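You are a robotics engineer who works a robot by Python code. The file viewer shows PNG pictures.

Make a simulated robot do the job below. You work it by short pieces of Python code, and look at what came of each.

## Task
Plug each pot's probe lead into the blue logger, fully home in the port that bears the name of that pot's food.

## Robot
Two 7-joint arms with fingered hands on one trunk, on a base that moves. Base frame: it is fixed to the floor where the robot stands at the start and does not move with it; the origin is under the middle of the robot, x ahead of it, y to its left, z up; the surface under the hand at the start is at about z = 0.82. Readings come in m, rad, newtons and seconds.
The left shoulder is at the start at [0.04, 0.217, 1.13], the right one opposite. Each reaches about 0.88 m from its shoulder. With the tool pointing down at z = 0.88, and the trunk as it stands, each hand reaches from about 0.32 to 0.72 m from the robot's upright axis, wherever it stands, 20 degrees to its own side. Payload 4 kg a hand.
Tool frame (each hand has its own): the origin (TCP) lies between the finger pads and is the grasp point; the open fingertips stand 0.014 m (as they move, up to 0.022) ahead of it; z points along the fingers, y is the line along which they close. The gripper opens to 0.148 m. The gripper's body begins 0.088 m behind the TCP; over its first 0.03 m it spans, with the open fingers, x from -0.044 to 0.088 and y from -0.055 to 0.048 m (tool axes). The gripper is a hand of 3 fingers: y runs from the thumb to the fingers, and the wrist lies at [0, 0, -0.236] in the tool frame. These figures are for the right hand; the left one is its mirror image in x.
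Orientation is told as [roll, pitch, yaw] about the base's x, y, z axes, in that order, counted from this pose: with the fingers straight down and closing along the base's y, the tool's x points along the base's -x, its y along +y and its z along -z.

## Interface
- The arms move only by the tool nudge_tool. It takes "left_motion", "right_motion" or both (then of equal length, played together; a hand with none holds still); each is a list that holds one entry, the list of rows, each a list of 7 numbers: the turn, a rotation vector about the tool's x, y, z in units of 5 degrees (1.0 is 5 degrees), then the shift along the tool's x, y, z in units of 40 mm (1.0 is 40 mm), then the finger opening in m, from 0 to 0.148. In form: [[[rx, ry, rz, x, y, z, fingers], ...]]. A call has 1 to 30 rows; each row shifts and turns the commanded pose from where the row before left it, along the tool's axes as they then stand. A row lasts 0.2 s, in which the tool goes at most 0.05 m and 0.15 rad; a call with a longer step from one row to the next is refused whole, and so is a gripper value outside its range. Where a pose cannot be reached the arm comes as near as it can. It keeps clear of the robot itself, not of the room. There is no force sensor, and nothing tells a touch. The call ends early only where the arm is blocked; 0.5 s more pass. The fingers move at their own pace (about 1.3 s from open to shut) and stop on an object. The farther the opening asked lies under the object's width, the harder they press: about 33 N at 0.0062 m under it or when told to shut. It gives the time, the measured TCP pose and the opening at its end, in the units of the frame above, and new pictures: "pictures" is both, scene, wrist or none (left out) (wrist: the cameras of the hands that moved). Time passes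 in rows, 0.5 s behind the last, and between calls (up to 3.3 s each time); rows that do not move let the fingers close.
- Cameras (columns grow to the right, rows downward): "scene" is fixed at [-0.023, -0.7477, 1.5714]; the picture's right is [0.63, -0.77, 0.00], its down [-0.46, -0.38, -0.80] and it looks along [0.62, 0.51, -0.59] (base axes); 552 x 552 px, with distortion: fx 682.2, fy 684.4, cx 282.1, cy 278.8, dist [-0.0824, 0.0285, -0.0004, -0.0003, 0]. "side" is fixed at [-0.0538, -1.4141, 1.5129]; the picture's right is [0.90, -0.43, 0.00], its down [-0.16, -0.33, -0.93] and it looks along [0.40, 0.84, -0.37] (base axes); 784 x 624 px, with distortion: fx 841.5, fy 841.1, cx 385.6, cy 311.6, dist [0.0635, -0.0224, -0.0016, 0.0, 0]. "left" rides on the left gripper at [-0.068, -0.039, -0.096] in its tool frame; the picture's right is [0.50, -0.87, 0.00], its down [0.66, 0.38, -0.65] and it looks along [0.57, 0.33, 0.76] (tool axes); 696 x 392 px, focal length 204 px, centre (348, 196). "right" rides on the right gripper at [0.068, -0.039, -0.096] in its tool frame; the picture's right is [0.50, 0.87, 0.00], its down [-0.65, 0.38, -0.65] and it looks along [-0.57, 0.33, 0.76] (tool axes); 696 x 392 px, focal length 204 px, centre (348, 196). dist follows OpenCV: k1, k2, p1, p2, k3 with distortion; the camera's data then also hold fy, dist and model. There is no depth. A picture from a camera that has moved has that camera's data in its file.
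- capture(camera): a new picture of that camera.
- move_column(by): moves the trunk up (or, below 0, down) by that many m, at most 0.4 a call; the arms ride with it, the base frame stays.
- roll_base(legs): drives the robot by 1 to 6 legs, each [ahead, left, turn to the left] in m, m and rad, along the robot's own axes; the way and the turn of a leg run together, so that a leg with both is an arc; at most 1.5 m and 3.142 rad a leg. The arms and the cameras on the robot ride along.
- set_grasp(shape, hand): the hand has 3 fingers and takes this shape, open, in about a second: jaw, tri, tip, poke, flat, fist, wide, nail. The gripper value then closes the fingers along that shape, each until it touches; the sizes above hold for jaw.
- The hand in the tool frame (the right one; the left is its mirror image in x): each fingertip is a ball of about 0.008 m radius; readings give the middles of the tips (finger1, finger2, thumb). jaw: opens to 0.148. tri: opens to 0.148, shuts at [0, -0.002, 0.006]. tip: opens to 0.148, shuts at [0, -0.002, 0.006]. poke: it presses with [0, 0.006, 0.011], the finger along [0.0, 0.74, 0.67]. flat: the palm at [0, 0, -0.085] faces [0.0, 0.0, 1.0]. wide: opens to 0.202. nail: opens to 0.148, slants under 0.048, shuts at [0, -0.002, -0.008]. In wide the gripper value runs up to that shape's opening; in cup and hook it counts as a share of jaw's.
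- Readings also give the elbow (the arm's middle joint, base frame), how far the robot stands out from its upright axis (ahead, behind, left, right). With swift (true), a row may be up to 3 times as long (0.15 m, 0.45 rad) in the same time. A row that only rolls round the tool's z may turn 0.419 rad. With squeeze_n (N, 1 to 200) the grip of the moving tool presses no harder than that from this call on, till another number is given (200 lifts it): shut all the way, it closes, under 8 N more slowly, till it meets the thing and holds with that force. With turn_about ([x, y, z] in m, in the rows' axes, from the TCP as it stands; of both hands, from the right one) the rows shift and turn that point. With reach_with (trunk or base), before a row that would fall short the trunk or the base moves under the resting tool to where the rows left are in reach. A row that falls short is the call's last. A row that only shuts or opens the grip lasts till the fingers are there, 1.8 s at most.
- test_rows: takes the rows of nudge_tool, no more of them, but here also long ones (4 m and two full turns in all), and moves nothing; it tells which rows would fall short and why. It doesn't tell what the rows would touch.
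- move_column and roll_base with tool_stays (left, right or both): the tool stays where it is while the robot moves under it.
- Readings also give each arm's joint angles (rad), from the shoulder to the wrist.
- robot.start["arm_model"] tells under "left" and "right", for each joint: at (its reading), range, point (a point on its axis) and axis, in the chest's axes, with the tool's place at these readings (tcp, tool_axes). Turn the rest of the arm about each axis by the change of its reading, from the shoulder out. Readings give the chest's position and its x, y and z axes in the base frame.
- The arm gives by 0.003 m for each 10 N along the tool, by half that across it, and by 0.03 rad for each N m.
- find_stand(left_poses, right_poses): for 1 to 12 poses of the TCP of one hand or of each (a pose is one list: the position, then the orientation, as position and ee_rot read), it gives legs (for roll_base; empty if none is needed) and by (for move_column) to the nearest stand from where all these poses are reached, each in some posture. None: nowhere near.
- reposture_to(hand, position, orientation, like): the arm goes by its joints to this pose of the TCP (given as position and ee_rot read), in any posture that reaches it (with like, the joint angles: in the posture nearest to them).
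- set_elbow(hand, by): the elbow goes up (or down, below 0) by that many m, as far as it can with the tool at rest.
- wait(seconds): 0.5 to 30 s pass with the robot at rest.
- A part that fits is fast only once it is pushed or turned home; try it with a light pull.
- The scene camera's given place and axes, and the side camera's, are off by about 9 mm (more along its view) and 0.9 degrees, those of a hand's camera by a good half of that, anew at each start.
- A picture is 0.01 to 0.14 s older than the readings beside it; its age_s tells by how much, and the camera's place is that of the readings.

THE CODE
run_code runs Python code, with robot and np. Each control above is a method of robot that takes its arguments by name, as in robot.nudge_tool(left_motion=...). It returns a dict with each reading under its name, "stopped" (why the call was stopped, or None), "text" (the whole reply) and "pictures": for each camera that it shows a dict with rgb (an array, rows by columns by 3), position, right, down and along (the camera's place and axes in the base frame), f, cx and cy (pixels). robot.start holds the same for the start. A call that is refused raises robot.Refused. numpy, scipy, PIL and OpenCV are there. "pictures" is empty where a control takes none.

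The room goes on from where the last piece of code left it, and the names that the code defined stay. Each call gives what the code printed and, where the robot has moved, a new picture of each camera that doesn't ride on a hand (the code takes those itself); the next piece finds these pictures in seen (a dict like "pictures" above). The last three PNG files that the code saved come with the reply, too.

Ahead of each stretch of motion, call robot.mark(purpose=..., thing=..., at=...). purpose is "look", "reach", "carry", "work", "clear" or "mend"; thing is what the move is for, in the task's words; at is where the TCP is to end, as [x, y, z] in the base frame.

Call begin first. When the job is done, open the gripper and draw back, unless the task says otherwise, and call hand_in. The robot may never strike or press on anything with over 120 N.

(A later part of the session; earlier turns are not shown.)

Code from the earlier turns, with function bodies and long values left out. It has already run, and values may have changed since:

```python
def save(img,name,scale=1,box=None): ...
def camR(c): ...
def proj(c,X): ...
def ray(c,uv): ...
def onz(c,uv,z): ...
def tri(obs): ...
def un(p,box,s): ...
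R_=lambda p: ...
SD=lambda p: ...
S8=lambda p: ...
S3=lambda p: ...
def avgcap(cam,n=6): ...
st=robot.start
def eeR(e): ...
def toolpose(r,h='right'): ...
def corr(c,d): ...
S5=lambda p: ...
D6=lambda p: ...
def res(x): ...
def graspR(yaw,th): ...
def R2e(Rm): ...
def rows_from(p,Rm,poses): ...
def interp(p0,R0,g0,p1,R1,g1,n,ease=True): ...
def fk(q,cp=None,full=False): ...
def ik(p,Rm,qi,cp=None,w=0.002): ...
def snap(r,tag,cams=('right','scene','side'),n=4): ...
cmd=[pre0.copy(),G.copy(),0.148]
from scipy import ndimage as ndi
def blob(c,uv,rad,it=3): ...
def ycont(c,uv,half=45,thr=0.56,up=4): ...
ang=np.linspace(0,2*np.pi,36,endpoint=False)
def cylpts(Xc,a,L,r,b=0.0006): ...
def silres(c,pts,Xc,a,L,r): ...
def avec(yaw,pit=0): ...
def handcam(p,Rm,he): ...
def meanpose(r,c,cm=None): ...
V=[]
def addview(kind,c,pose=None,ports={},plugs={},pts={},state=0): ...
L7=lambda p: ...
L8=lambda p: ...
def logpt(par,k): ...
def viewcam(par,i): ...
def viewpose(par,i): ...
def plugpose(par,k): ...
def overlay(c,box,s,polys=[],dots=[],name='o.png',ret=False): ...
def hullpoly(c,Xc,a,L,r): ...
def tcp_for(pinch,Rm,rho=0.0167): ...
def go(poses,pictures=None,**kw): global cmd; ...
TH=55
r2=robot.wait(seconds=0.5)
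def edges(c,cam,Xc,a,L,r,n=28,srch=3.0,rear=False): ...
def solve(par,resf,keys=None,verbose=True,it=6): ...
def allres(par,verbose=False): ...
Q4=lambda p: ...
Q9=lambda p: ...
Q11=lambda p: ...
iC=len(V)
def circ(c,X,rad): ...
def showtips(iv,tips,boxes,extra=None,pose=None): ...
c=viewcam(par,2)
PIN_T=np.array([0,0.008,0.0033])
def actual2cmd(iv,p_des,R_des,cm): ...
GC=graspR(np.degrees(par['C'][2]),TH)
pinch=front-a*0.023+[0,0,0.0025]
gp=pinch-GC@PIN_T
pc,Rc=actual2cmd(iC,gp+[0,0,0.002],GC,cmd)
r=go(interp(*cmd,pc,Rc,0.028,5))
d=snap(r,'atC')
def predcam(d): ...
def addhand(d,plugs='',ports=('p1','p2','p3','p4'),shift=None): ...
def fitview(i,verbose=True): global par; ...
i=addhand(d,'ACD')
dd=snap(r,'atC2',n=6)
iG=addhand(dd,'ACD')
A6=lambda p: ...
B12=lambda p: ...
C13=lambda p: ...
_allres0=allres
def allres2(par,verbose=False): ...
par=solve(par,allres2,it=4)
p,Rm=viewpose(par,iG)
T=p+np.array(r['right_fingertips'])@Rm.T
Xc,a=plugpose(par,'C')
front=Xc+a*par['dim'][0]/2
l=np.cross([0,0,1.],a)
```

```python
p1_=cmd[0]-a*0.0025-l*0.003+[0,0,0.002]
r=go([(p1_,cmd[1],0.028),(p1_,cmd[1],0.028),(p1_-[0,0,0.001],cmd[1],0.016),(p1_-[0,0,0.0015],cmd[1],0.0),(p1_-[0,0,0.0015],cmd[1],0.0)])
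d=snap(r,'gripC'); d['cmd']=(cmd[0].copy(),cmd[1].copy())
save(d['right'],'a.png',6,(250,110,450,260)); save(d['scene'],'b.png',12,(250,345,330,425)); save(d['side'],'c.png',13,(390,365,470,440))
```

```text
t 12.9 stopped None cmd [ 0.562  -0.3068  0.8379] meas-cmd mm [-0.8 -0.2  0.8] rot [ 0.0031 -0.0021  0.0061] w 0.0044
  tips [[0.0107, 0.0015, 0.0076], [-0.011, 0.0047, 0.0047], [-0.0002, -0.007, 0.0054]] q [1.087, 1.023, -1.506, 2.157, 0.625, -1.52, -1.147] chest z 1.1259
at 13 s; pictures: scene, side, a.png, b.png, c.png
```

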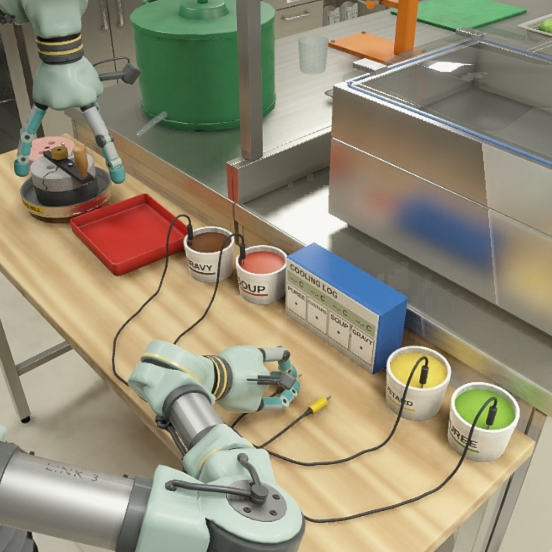

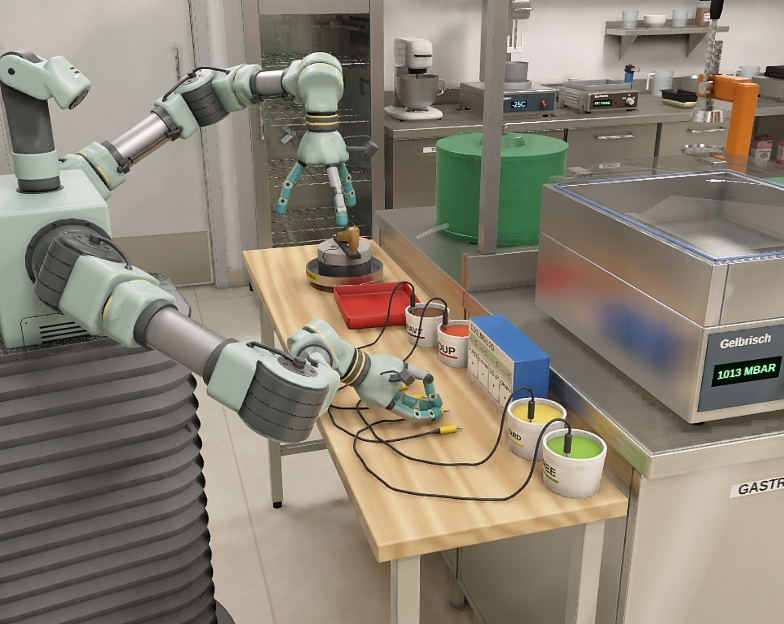

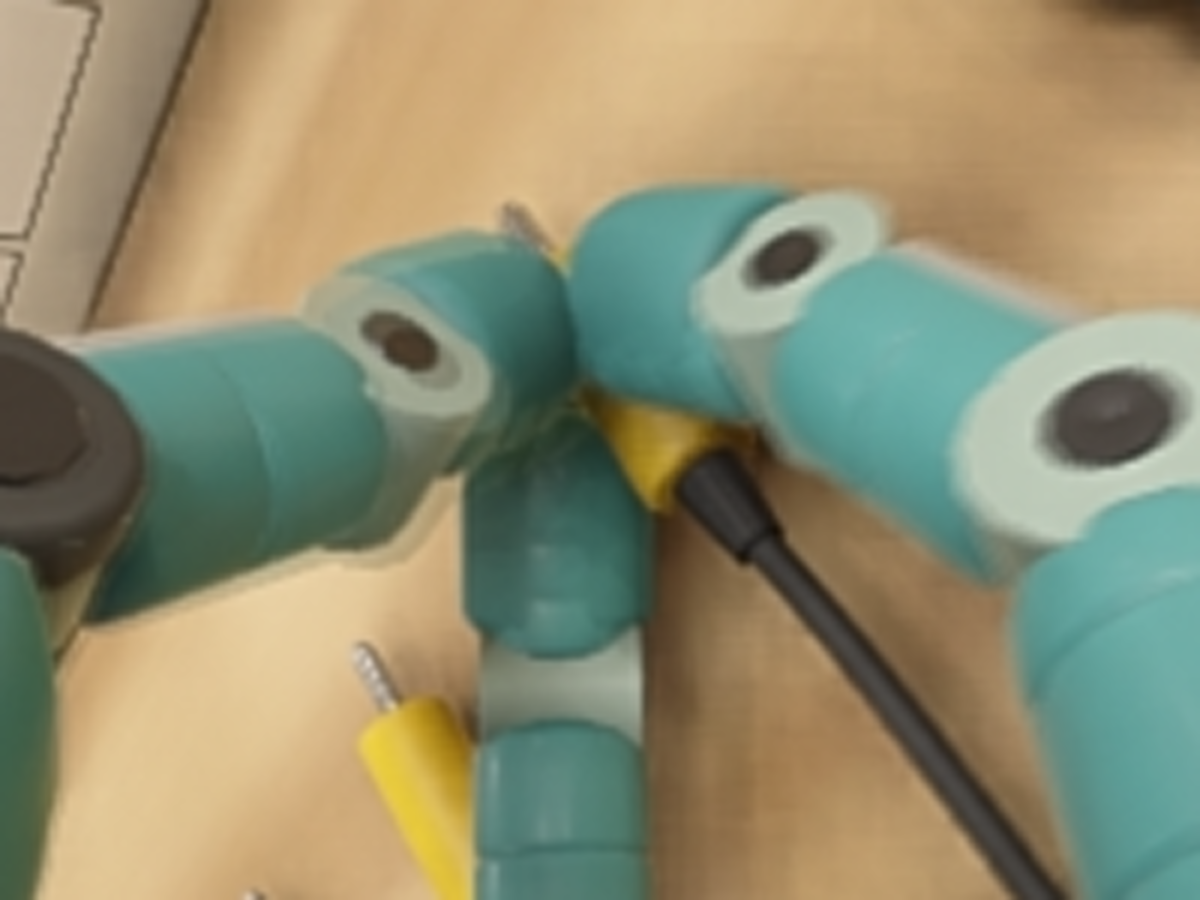

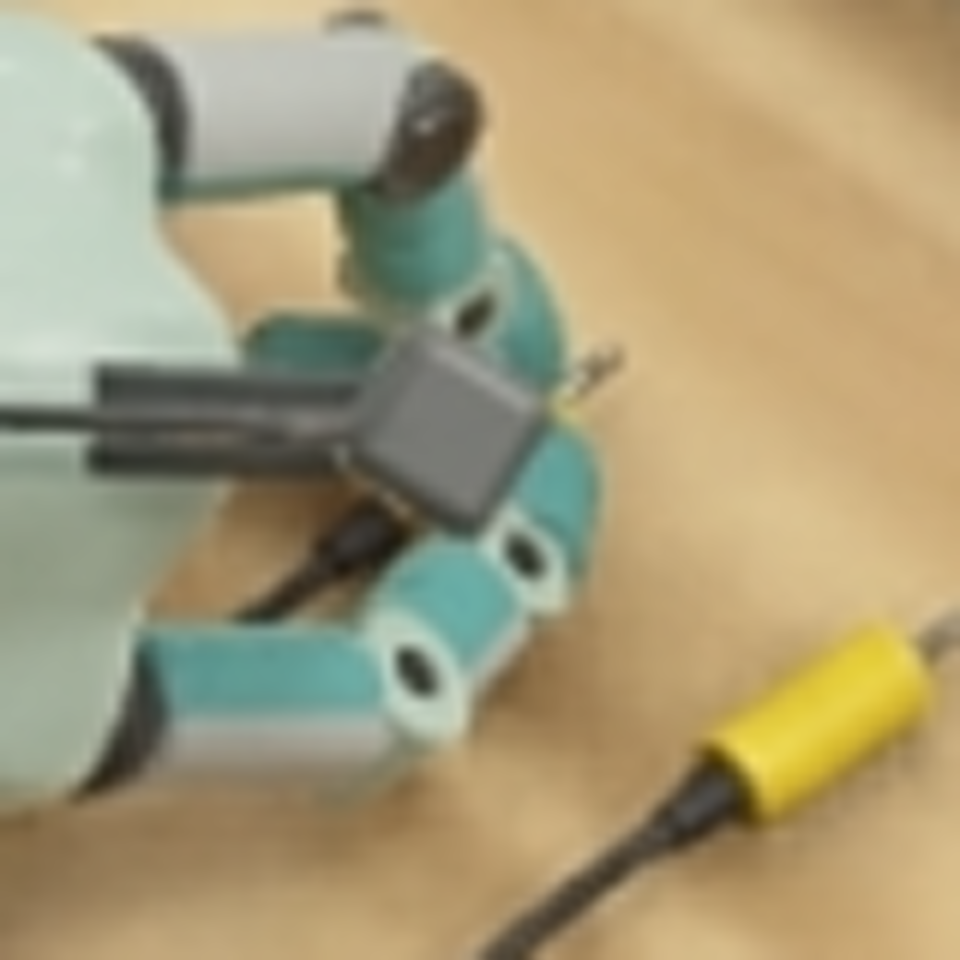

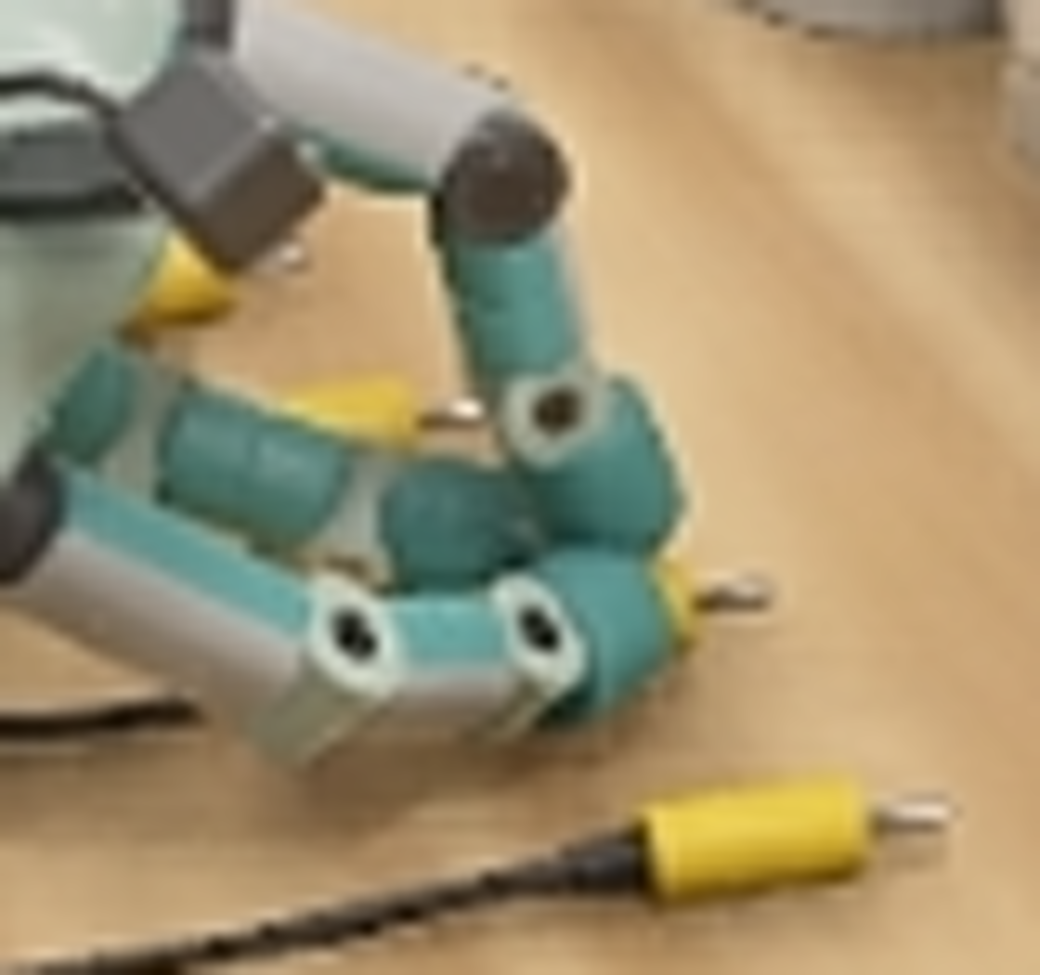

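```python
r=robot.wait(seconds=0.5); print(r['right_fingertips'],r['right_grip_width'],np.array(r['right_position'])-cmd[0])
d=snap(r,'gripC2'); d['cmd']=(cmd[0].copy(),cmd[1].copy())
iH=addhand(d,'AD'); p,Rm=viewpose(par,iH); T=p+np.array(r['right_fingertips'])@Rm.T
print('tips rel front (along,left,up) mm',(T-front)@np.c_[a,l,[0,0,1]]*1e3)
addview('scene',d['scene']);addview('side',d['side'])
showtips(iH,r['right_fingertips'],[(iH,(250,110,450,260),6,'a.png'),(iH+1,(250,345,330,425),12,'b.png'),(iH+2,(390,365,470,440),13,'c.png')])
```

```text
[[0.0094, 0.0004, 0.0064], [-0.0102, 0.0008, 0.004], [0.0003, -0.0014, 0.0019]] 0.004 [-0.001   0.0001  0.0005]
rms 0.5510750019846861 50
v14 [ 0.0005  0.0001 -0.0002  0.0004 -0.0004 -0.0005] +- [0.0002 0.0001 0.0002 0.0014 0.0012 0.0011]
tips rel front (along,left,up) mm [[-17.0402  -8.5387   7.8648]
 [-19.3621  11.0483   8.884 ]
 [-19.7688   0.5486  11.8991]]
at 14 s; pictures: scene, side, a.png, b.png, c.png
```

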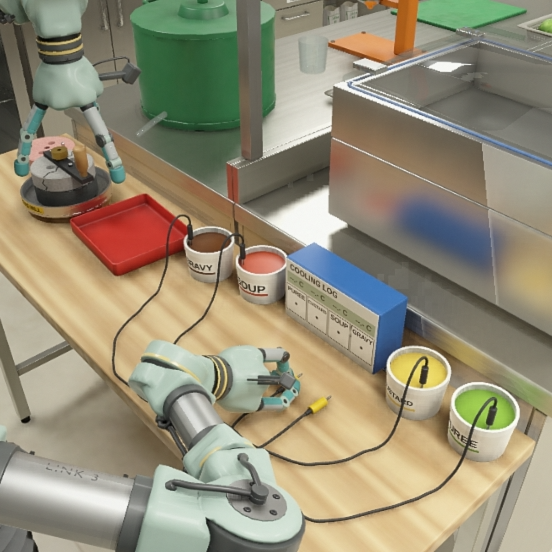

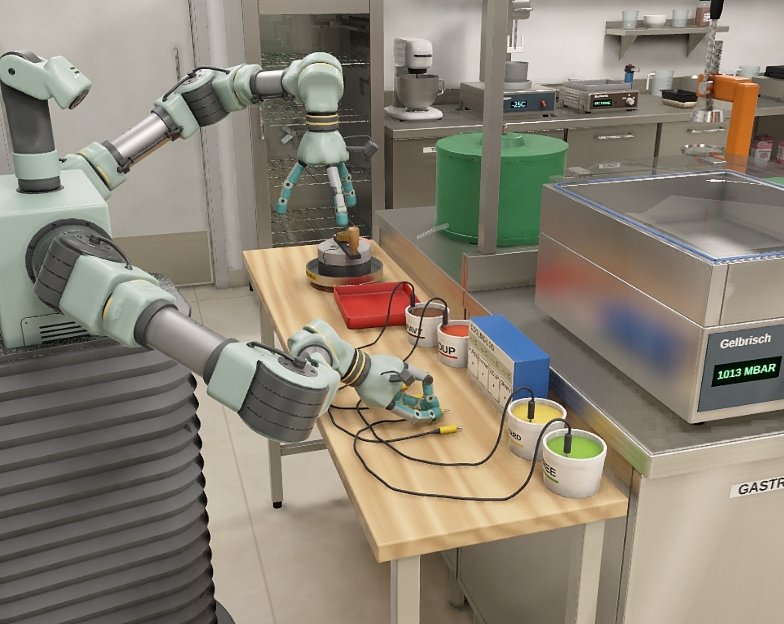

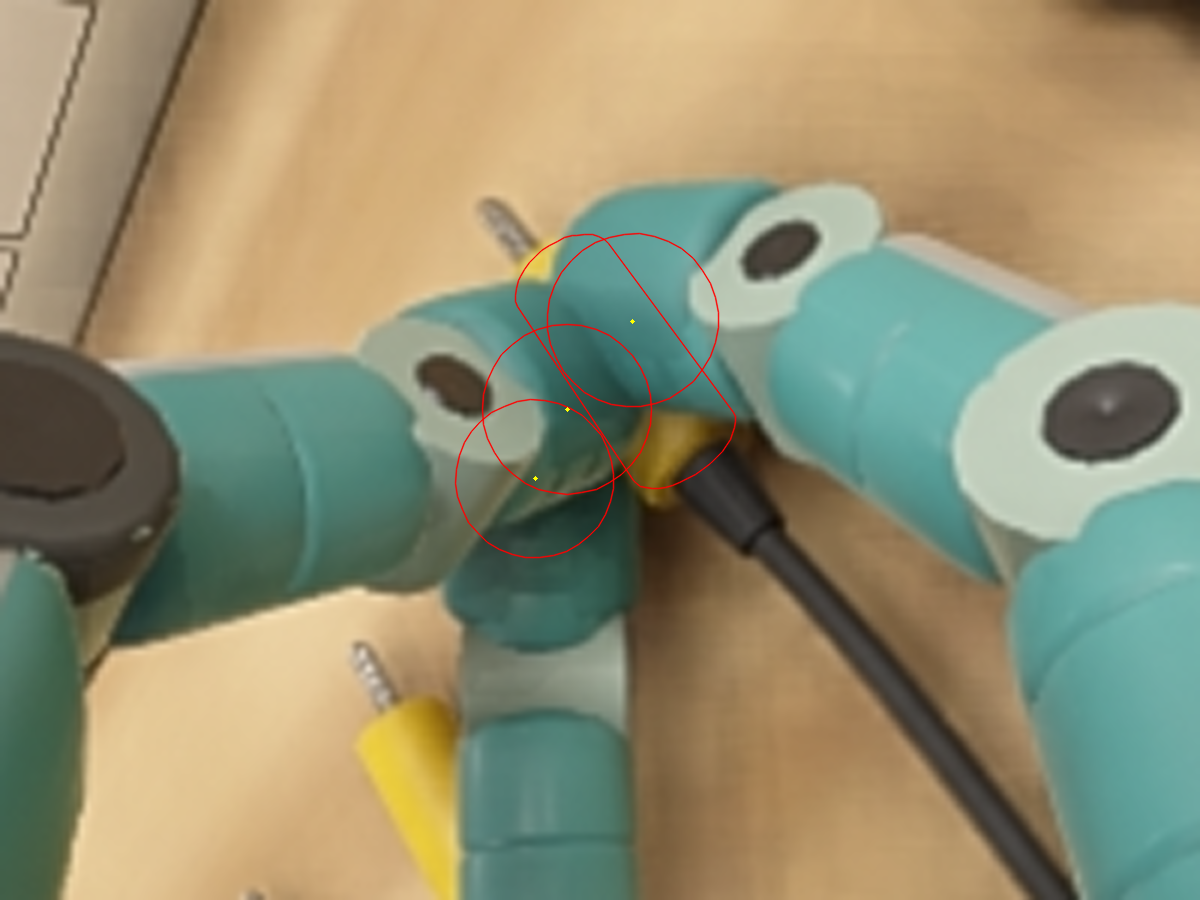

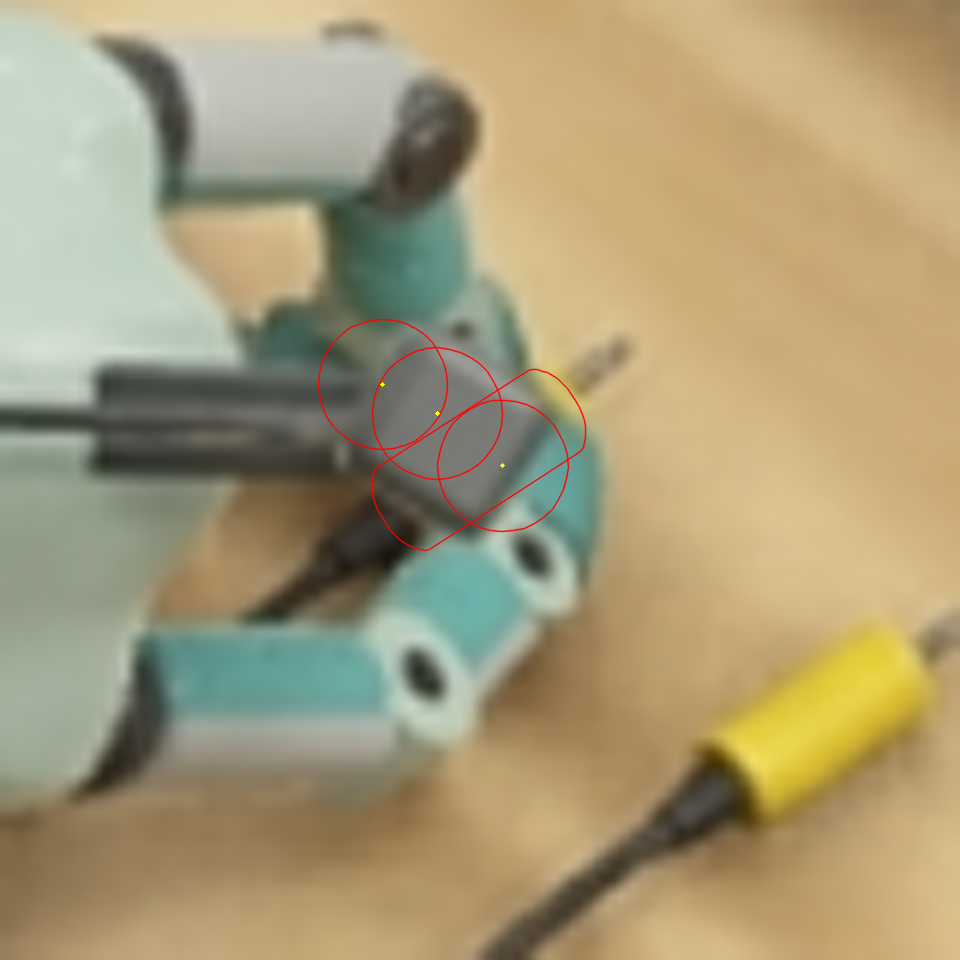

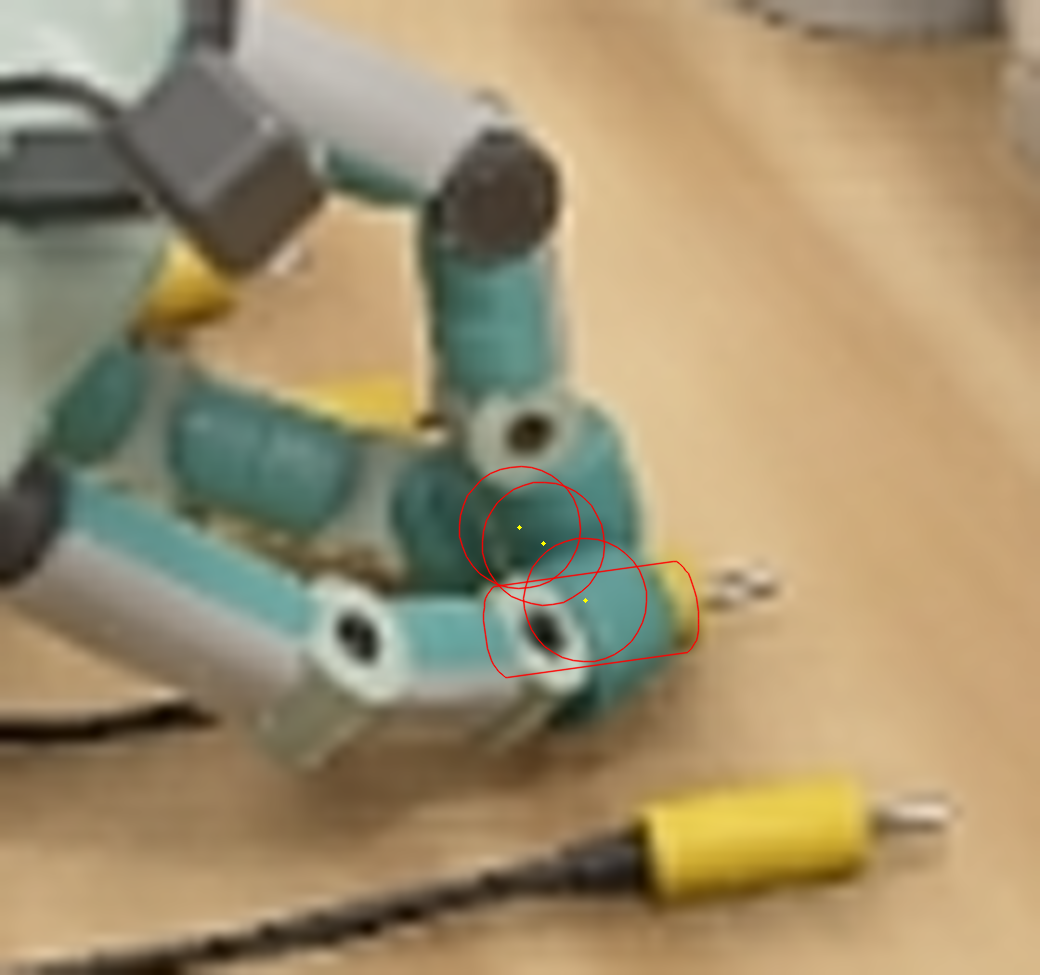

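```python
robot.mark(purpose='mend',thing='puree probe lead plug',at=(cmd[0]+[0,0,0.0015]).tolist())
p1_=cmd[0]+[0,0,0.0015]
r=go([(p1_,cmd[1],0.028),(p1_,cmd[1],0.028),(p1_,cmd[1],0.028)])
```

```text
t 15.1 stopped None cmd [ 0.562  -0.3068  0.8394] meas-cmd mm [ 0.8 -0.2  0.1] rot [ 0.0032 -0.0011  0.0061] w 0.0287
  tips [[0.0182, 0.0094, 0.0052], [-0.019, 0.0087, 0.006], [0.0001, -0.0214, 0.0059]] q [1.089, 1.023, -1.506, 2.157, 0.628, -1.52, -1.148] chest z 1.126
at 15 s; pictures: scene, side
```

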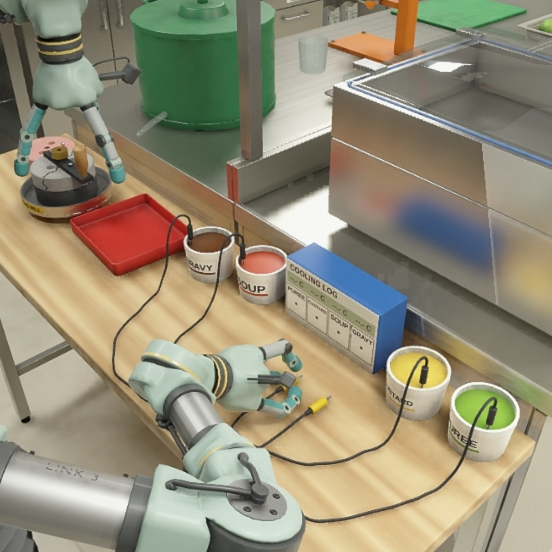

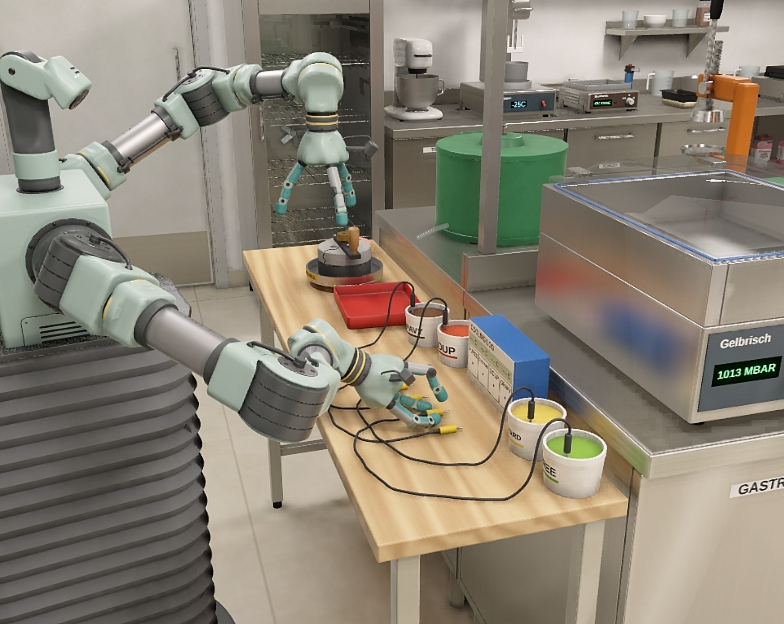

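```python
d=snap(r,'reopenC'); d['cmd']=(cmd[0].copy(),cmd[1].copy())
def refit_plug(i,k,srch=(5,3,3)):
    global par
    for s_ in srch:
        pts=edges(V[i]['c'],viewcam(par,i),*plugpose(par,k),*par['dim'][:2],srch=s_,n=40)
        c=viewcam(par,i)
        par=solve(par,lambda q:silres(c,pts,*plugpose(q,k),*q['dim'][:2])/.4,keys=[k],verbose=False)
    print(k,par[k],len(pts)); return pts
for v in V: 
    pass
par0={k:np.array(v) for k,v in par.items()}
iH=addhand(d,'AD'); pts=refit_plug(iH,'C')
Xc,a=plugpose(par,'C'); front=Xc+a*par['dim'][0]/2; l=np.cross([0,0,1.],a)
p,Rm=viewpose(par,iH); T=p+np.array(r['right_fingertips'])@Rm.T
print('tips rel front (along,left,up) mm',(T-front)@np.c_[a,l,[0,0,1]]*1e3)
addview('scene',d['scene']);addview('side',d['side'])
showtips(iH,r['right_fingertips'],[(iH,(250,110,450,260),6,'a.png'),(iH+1,(250,345,330,425),12,'b.png'),(iH+2,(390,365,470,440),13,'c.png')])
```

```text
rms 0.6778758523660255 50
v17 [ 0.0006 -0.0001 -0.0008  0.0001 -0.0011 -0.0007] +- [0.0002 0.0001 0.0002 0.0014 0.0012 0.0011]
C [ 0.5697 -0.3081 -0.1798] 25
tips rel front (along,left,up) mm [[-21.1877 -17.8518   2.2123]
 [-20.8344  19.3616   2.3013]
 [ -3.4335   0.608   27.1275]]
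at 15 s; pictures: a.png, b.png, c.png
```

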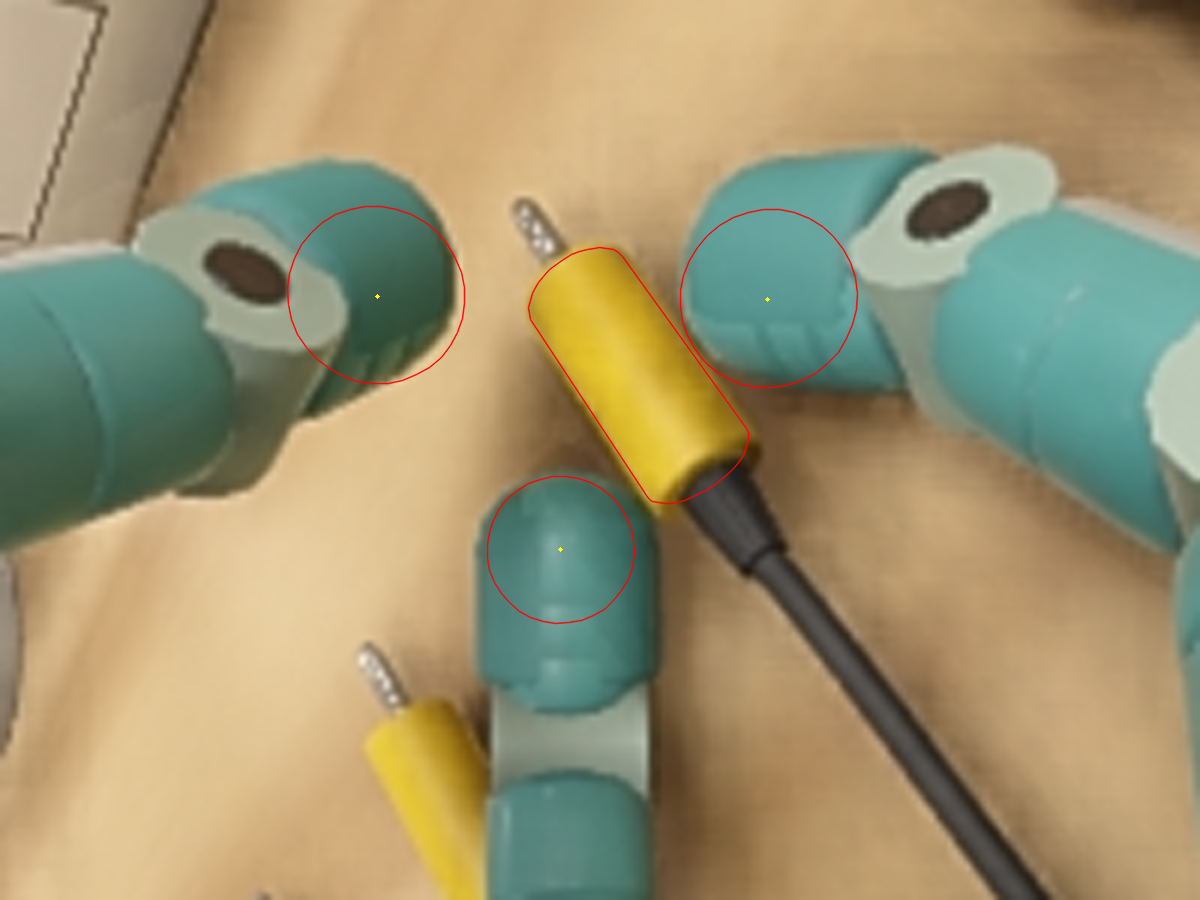

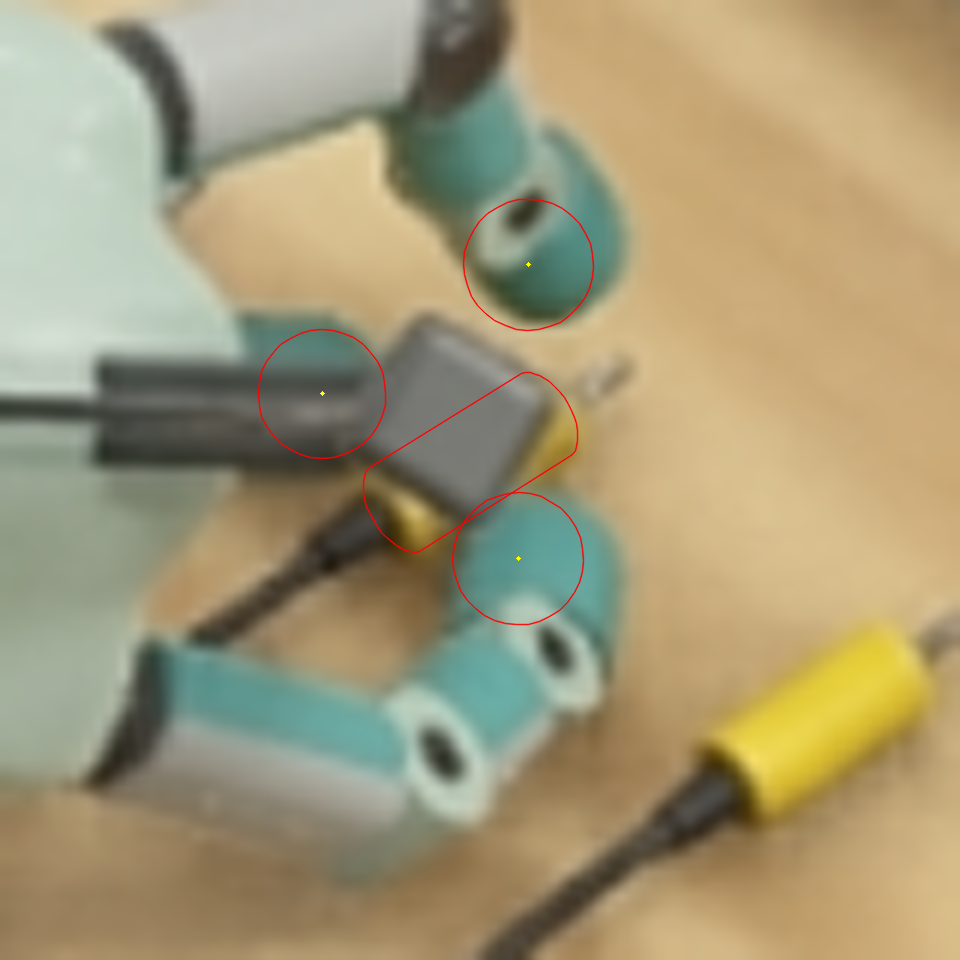

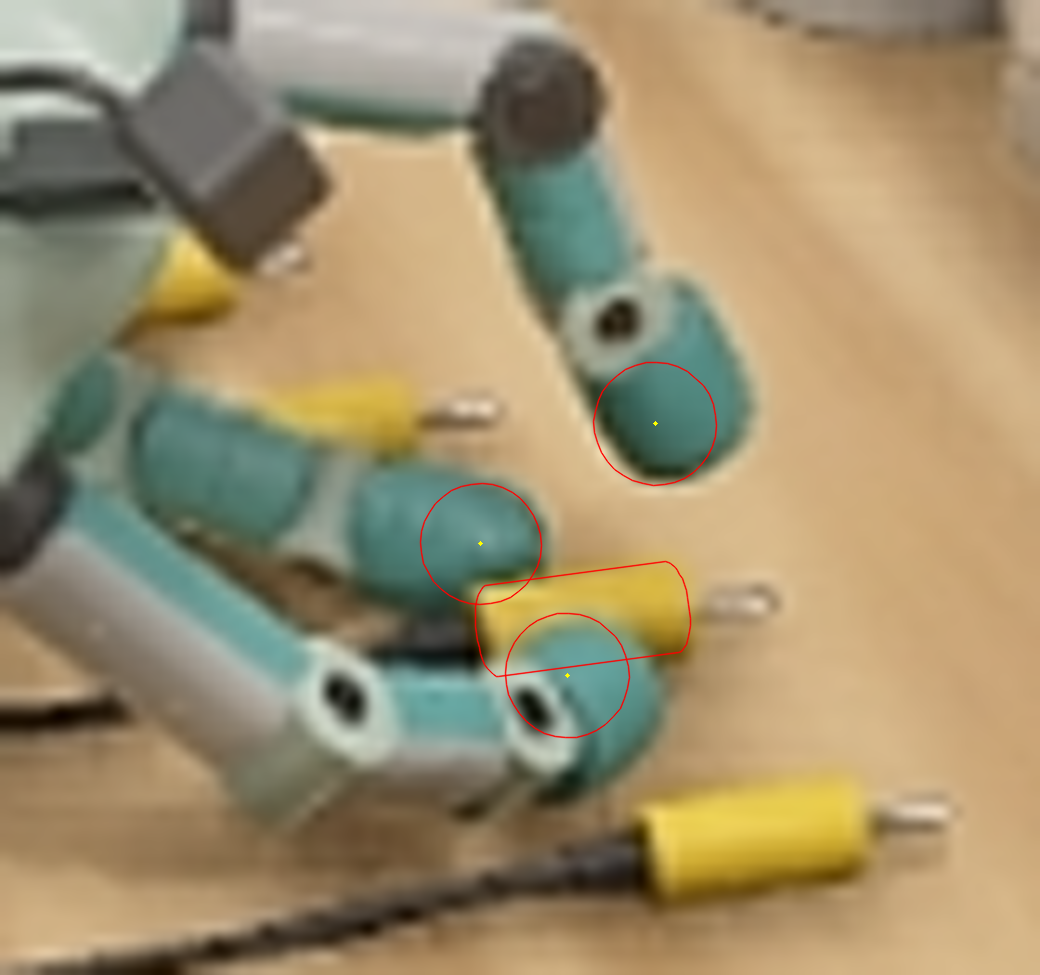

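```python
p1_=cmd[0]-a*0.002-l*0.0005
robot.mark(purpose='mend',thing='puree probe lead plug',at=(p1_-[0,0,0.0025]).tolist())
r=go([(p1_,cmd[1],0.028),(p1_-[0,0,0.0012],cmd[1],0.021),(p1_-[0,0,0.0025],cmd[1],0.014),(p1_-[0,0,0.0025],cmd[1],0.014),(p1_-[0,0,0.0025],cmd[1],0.014),(p1_-[0,0,0.0025],cmd[1],0.014)])
d=snap(r,'grip2C'); d['cmd']=(cmd[0].copy(),cmd[1].copy())
iH=addhand(d,'AD')
p,Rm=viewpose(par,iH); T=p+np.array(r['right_fingertips'])@Rm.T
print('tips rel front (along,left,up) mm',(T-front)@np.c_[a,l,[0,0,1]]*1e3)
addview('scene',d['scene']);addview('side',d['side'])
showtips(iH,r['right_fingertips'],[(iH,(250,110,450,260),6,'a.png'),(iH+1,(250,345,330,425),12,'b.png'),(iH+2,(390,365,470,440),13,'c.png')])
```

```text
t 16.9 stopped None cmd [ 0.5599 -0.3069  0.8369] meas-cmd mm [0.9 1.1 0.1] rot [ 0.0032 -0.0011  0.0061] w 0.0121
  tips [[0.0132, 0.0066, 0.0059], [-0.0142, 0.0061, 0.0062], [-0.0002, -0.014, 0.0063]] q [1.082, 1.025, -1.508, 2.161, 0.621, -1.522, -1.143] chest z 1.126
code11:11: RuntimeWarning: invalid value encountered in scalar divide
  u,v=(w*xx).sum()/w.sum(),(w*yy).sum()/w.sum()
rms 0.5877564904077173 50
v20 [-0.     -0.0004  0.0001  0.0011 -0.0002 -0.001 ] +- [0.0002 0.0001 0.0002 0.0014 0.0012 0.0012]
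tips rel front (along,left,up) mm [[-21.2952 -13.0891   1.9049]
 [-21.2852  14.3162   2.1256]
 [ -9.5011   0.5497  18.6071]]
at 17 s; pictures: scene, side, a.png, b.png, c.png
```

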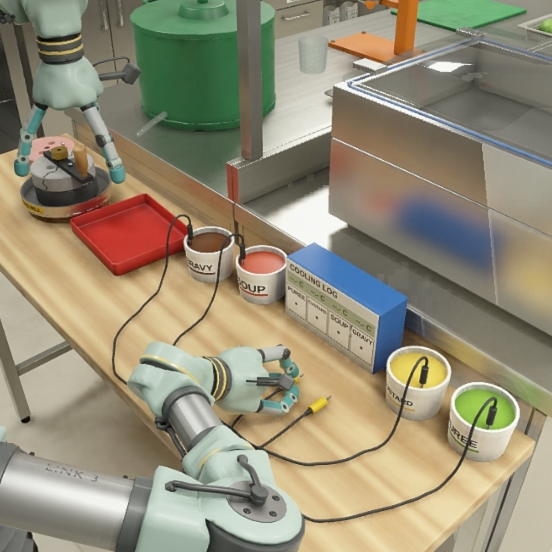

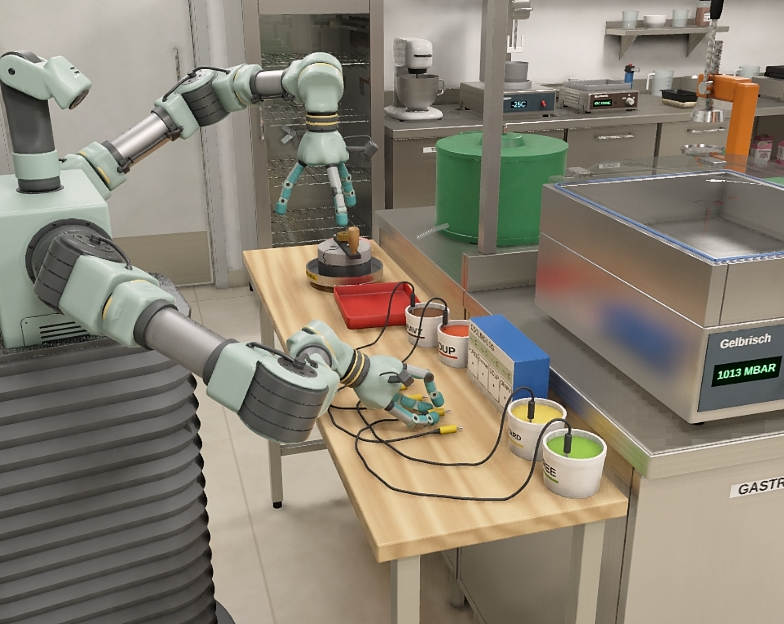

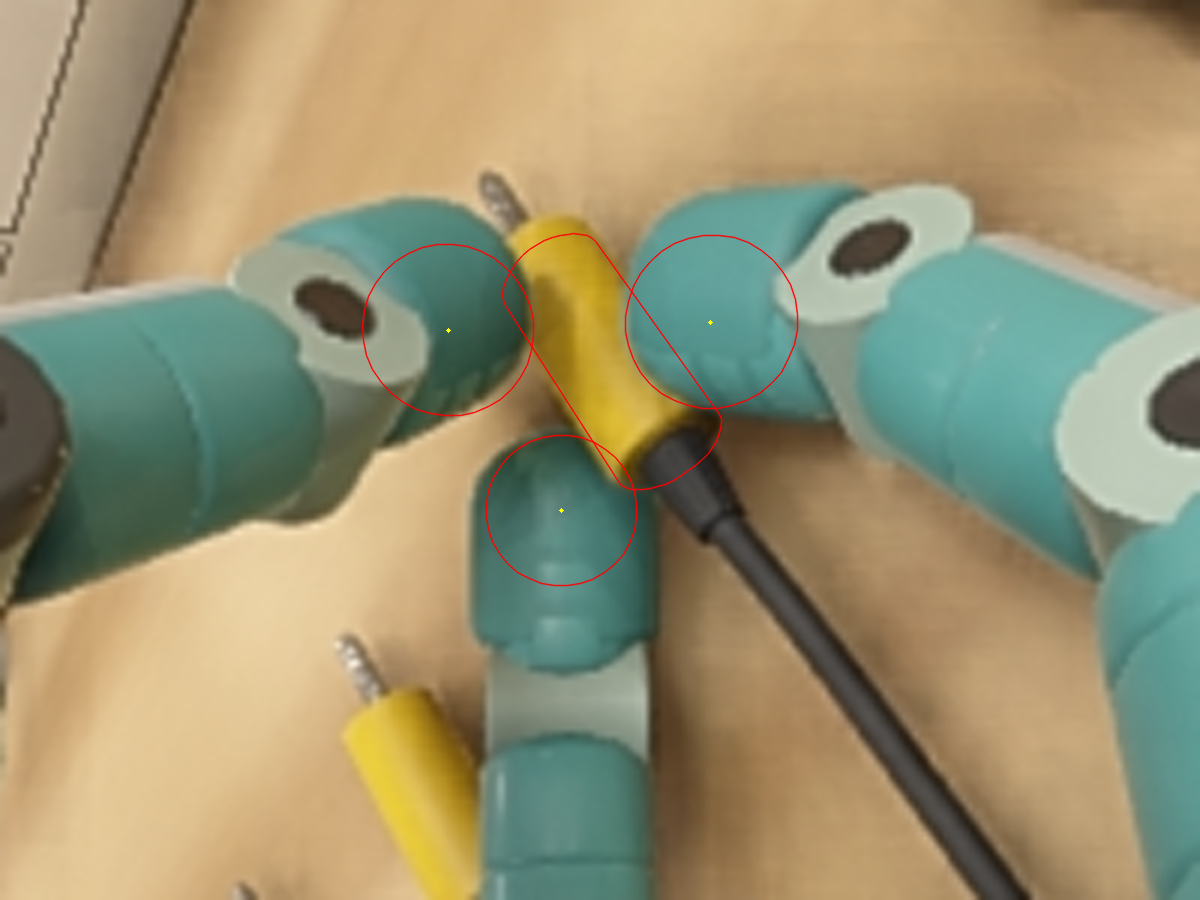

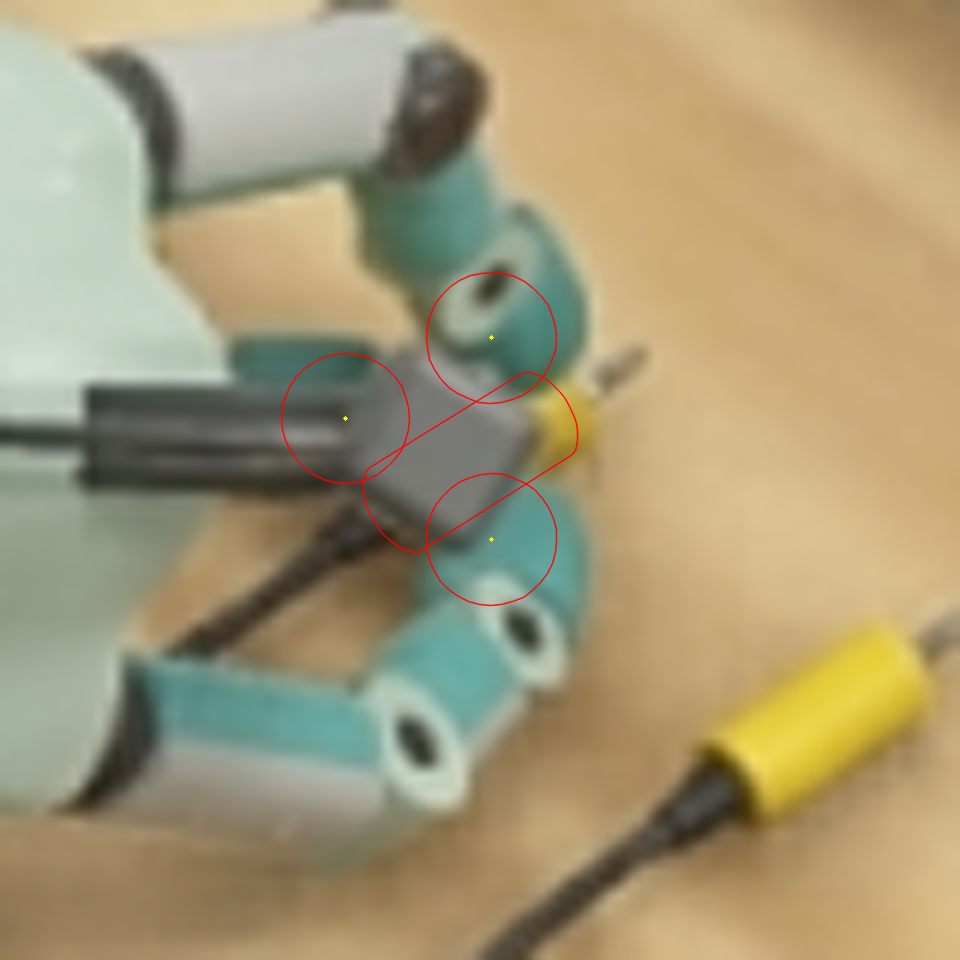

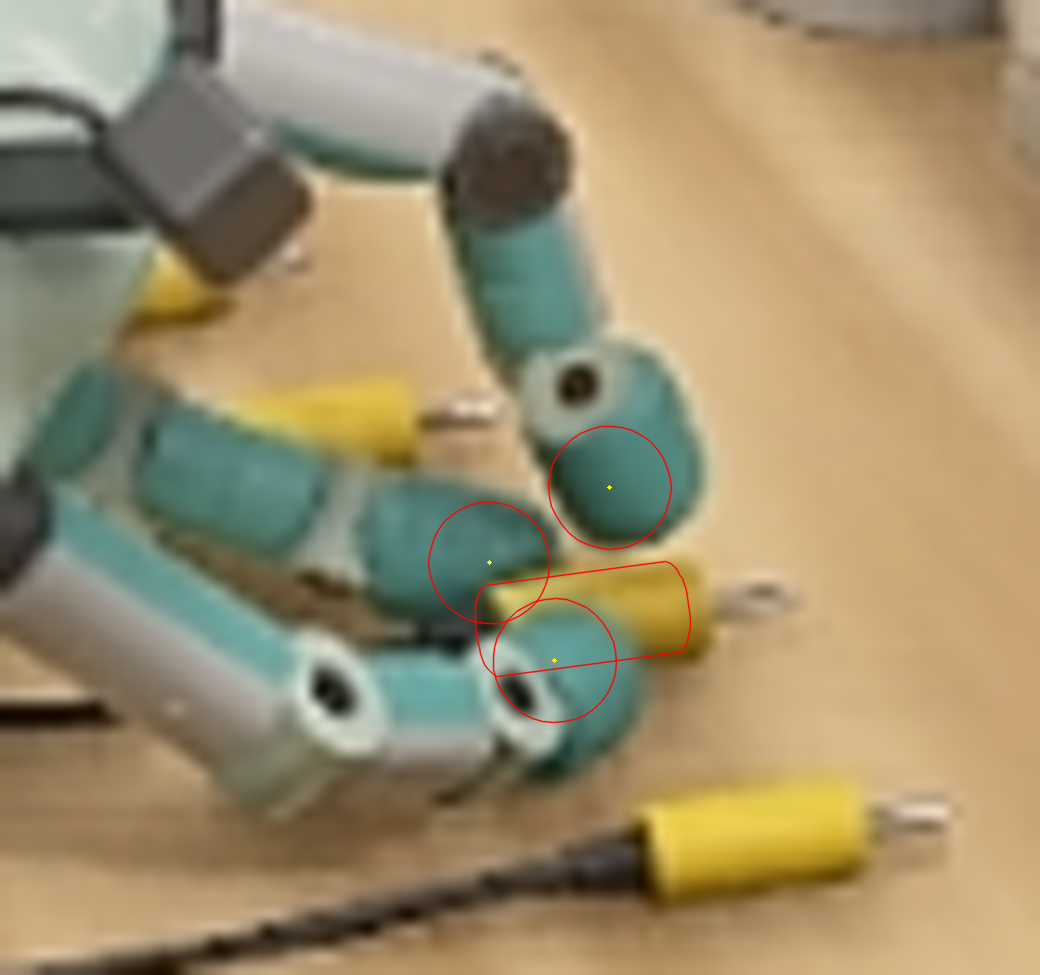

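```python
p1_=cmd[0]-[0,0,0.001]
r=go([(p1_,cmd[1],0.0105),(p1_,cmd[1],0.0105),(p1_,cmd[1],0.0105)])
d=snap(r,'grip3C'); d['cmd']=(cmd[0].copy(),cmd[1].copy())
iH=addhand(d,'AD')
p,Rm=viewpose(par,iH); T=p+np.array(r['right_fingertips'])@Rm.T
print('tips rel front (along,left,up) mm',(T-front)@np.c_[a,l,[0,0,1]]*1e3)
addview('scene',d['scene']);addview('side',d['side'])
showtips(iH,r['right_fingertips'],[(iH,(250,110,450,260),6,'a.png'),(iH+1,(250,345,330,425),12,'b.png'),(iH+2,(390,365,470,440),13,'c.png')])
```

```text
t 18.2 stopped None cmd [ 0.5599 -0.3069  0.8359] meas-cmd mm [0.5 1.4 0.8] rot [ 0.0041 -0.0022  0.0061] w 0.0107
  tips [[0.0123, 0.0065, 0.0055], [-0.0119, 0.0058, 0.006], [0.0, -0.014, 0.0063]] q [1.08, 1.025, -1.508, 2.161, 0.618, -1.522, -1.141] chest z 1.126
rms 0.6234060153920383 50
v23 [-0.0001 -0.0004  0.0003  0.0009 -0.0003 -0.001 ] +- [0.0002 0.0001 0.0002 0.0014 0.0012 0.0012]
tips rel front (along,left,up) mm [[-21.9232 -12.0457   1.9232]
 [-21.572   12.1653   2.2115]
 [ -9.852    0.4874  18.3363]]
at 18 s; pictures: scene, side, a.png, b.png, c.png
```

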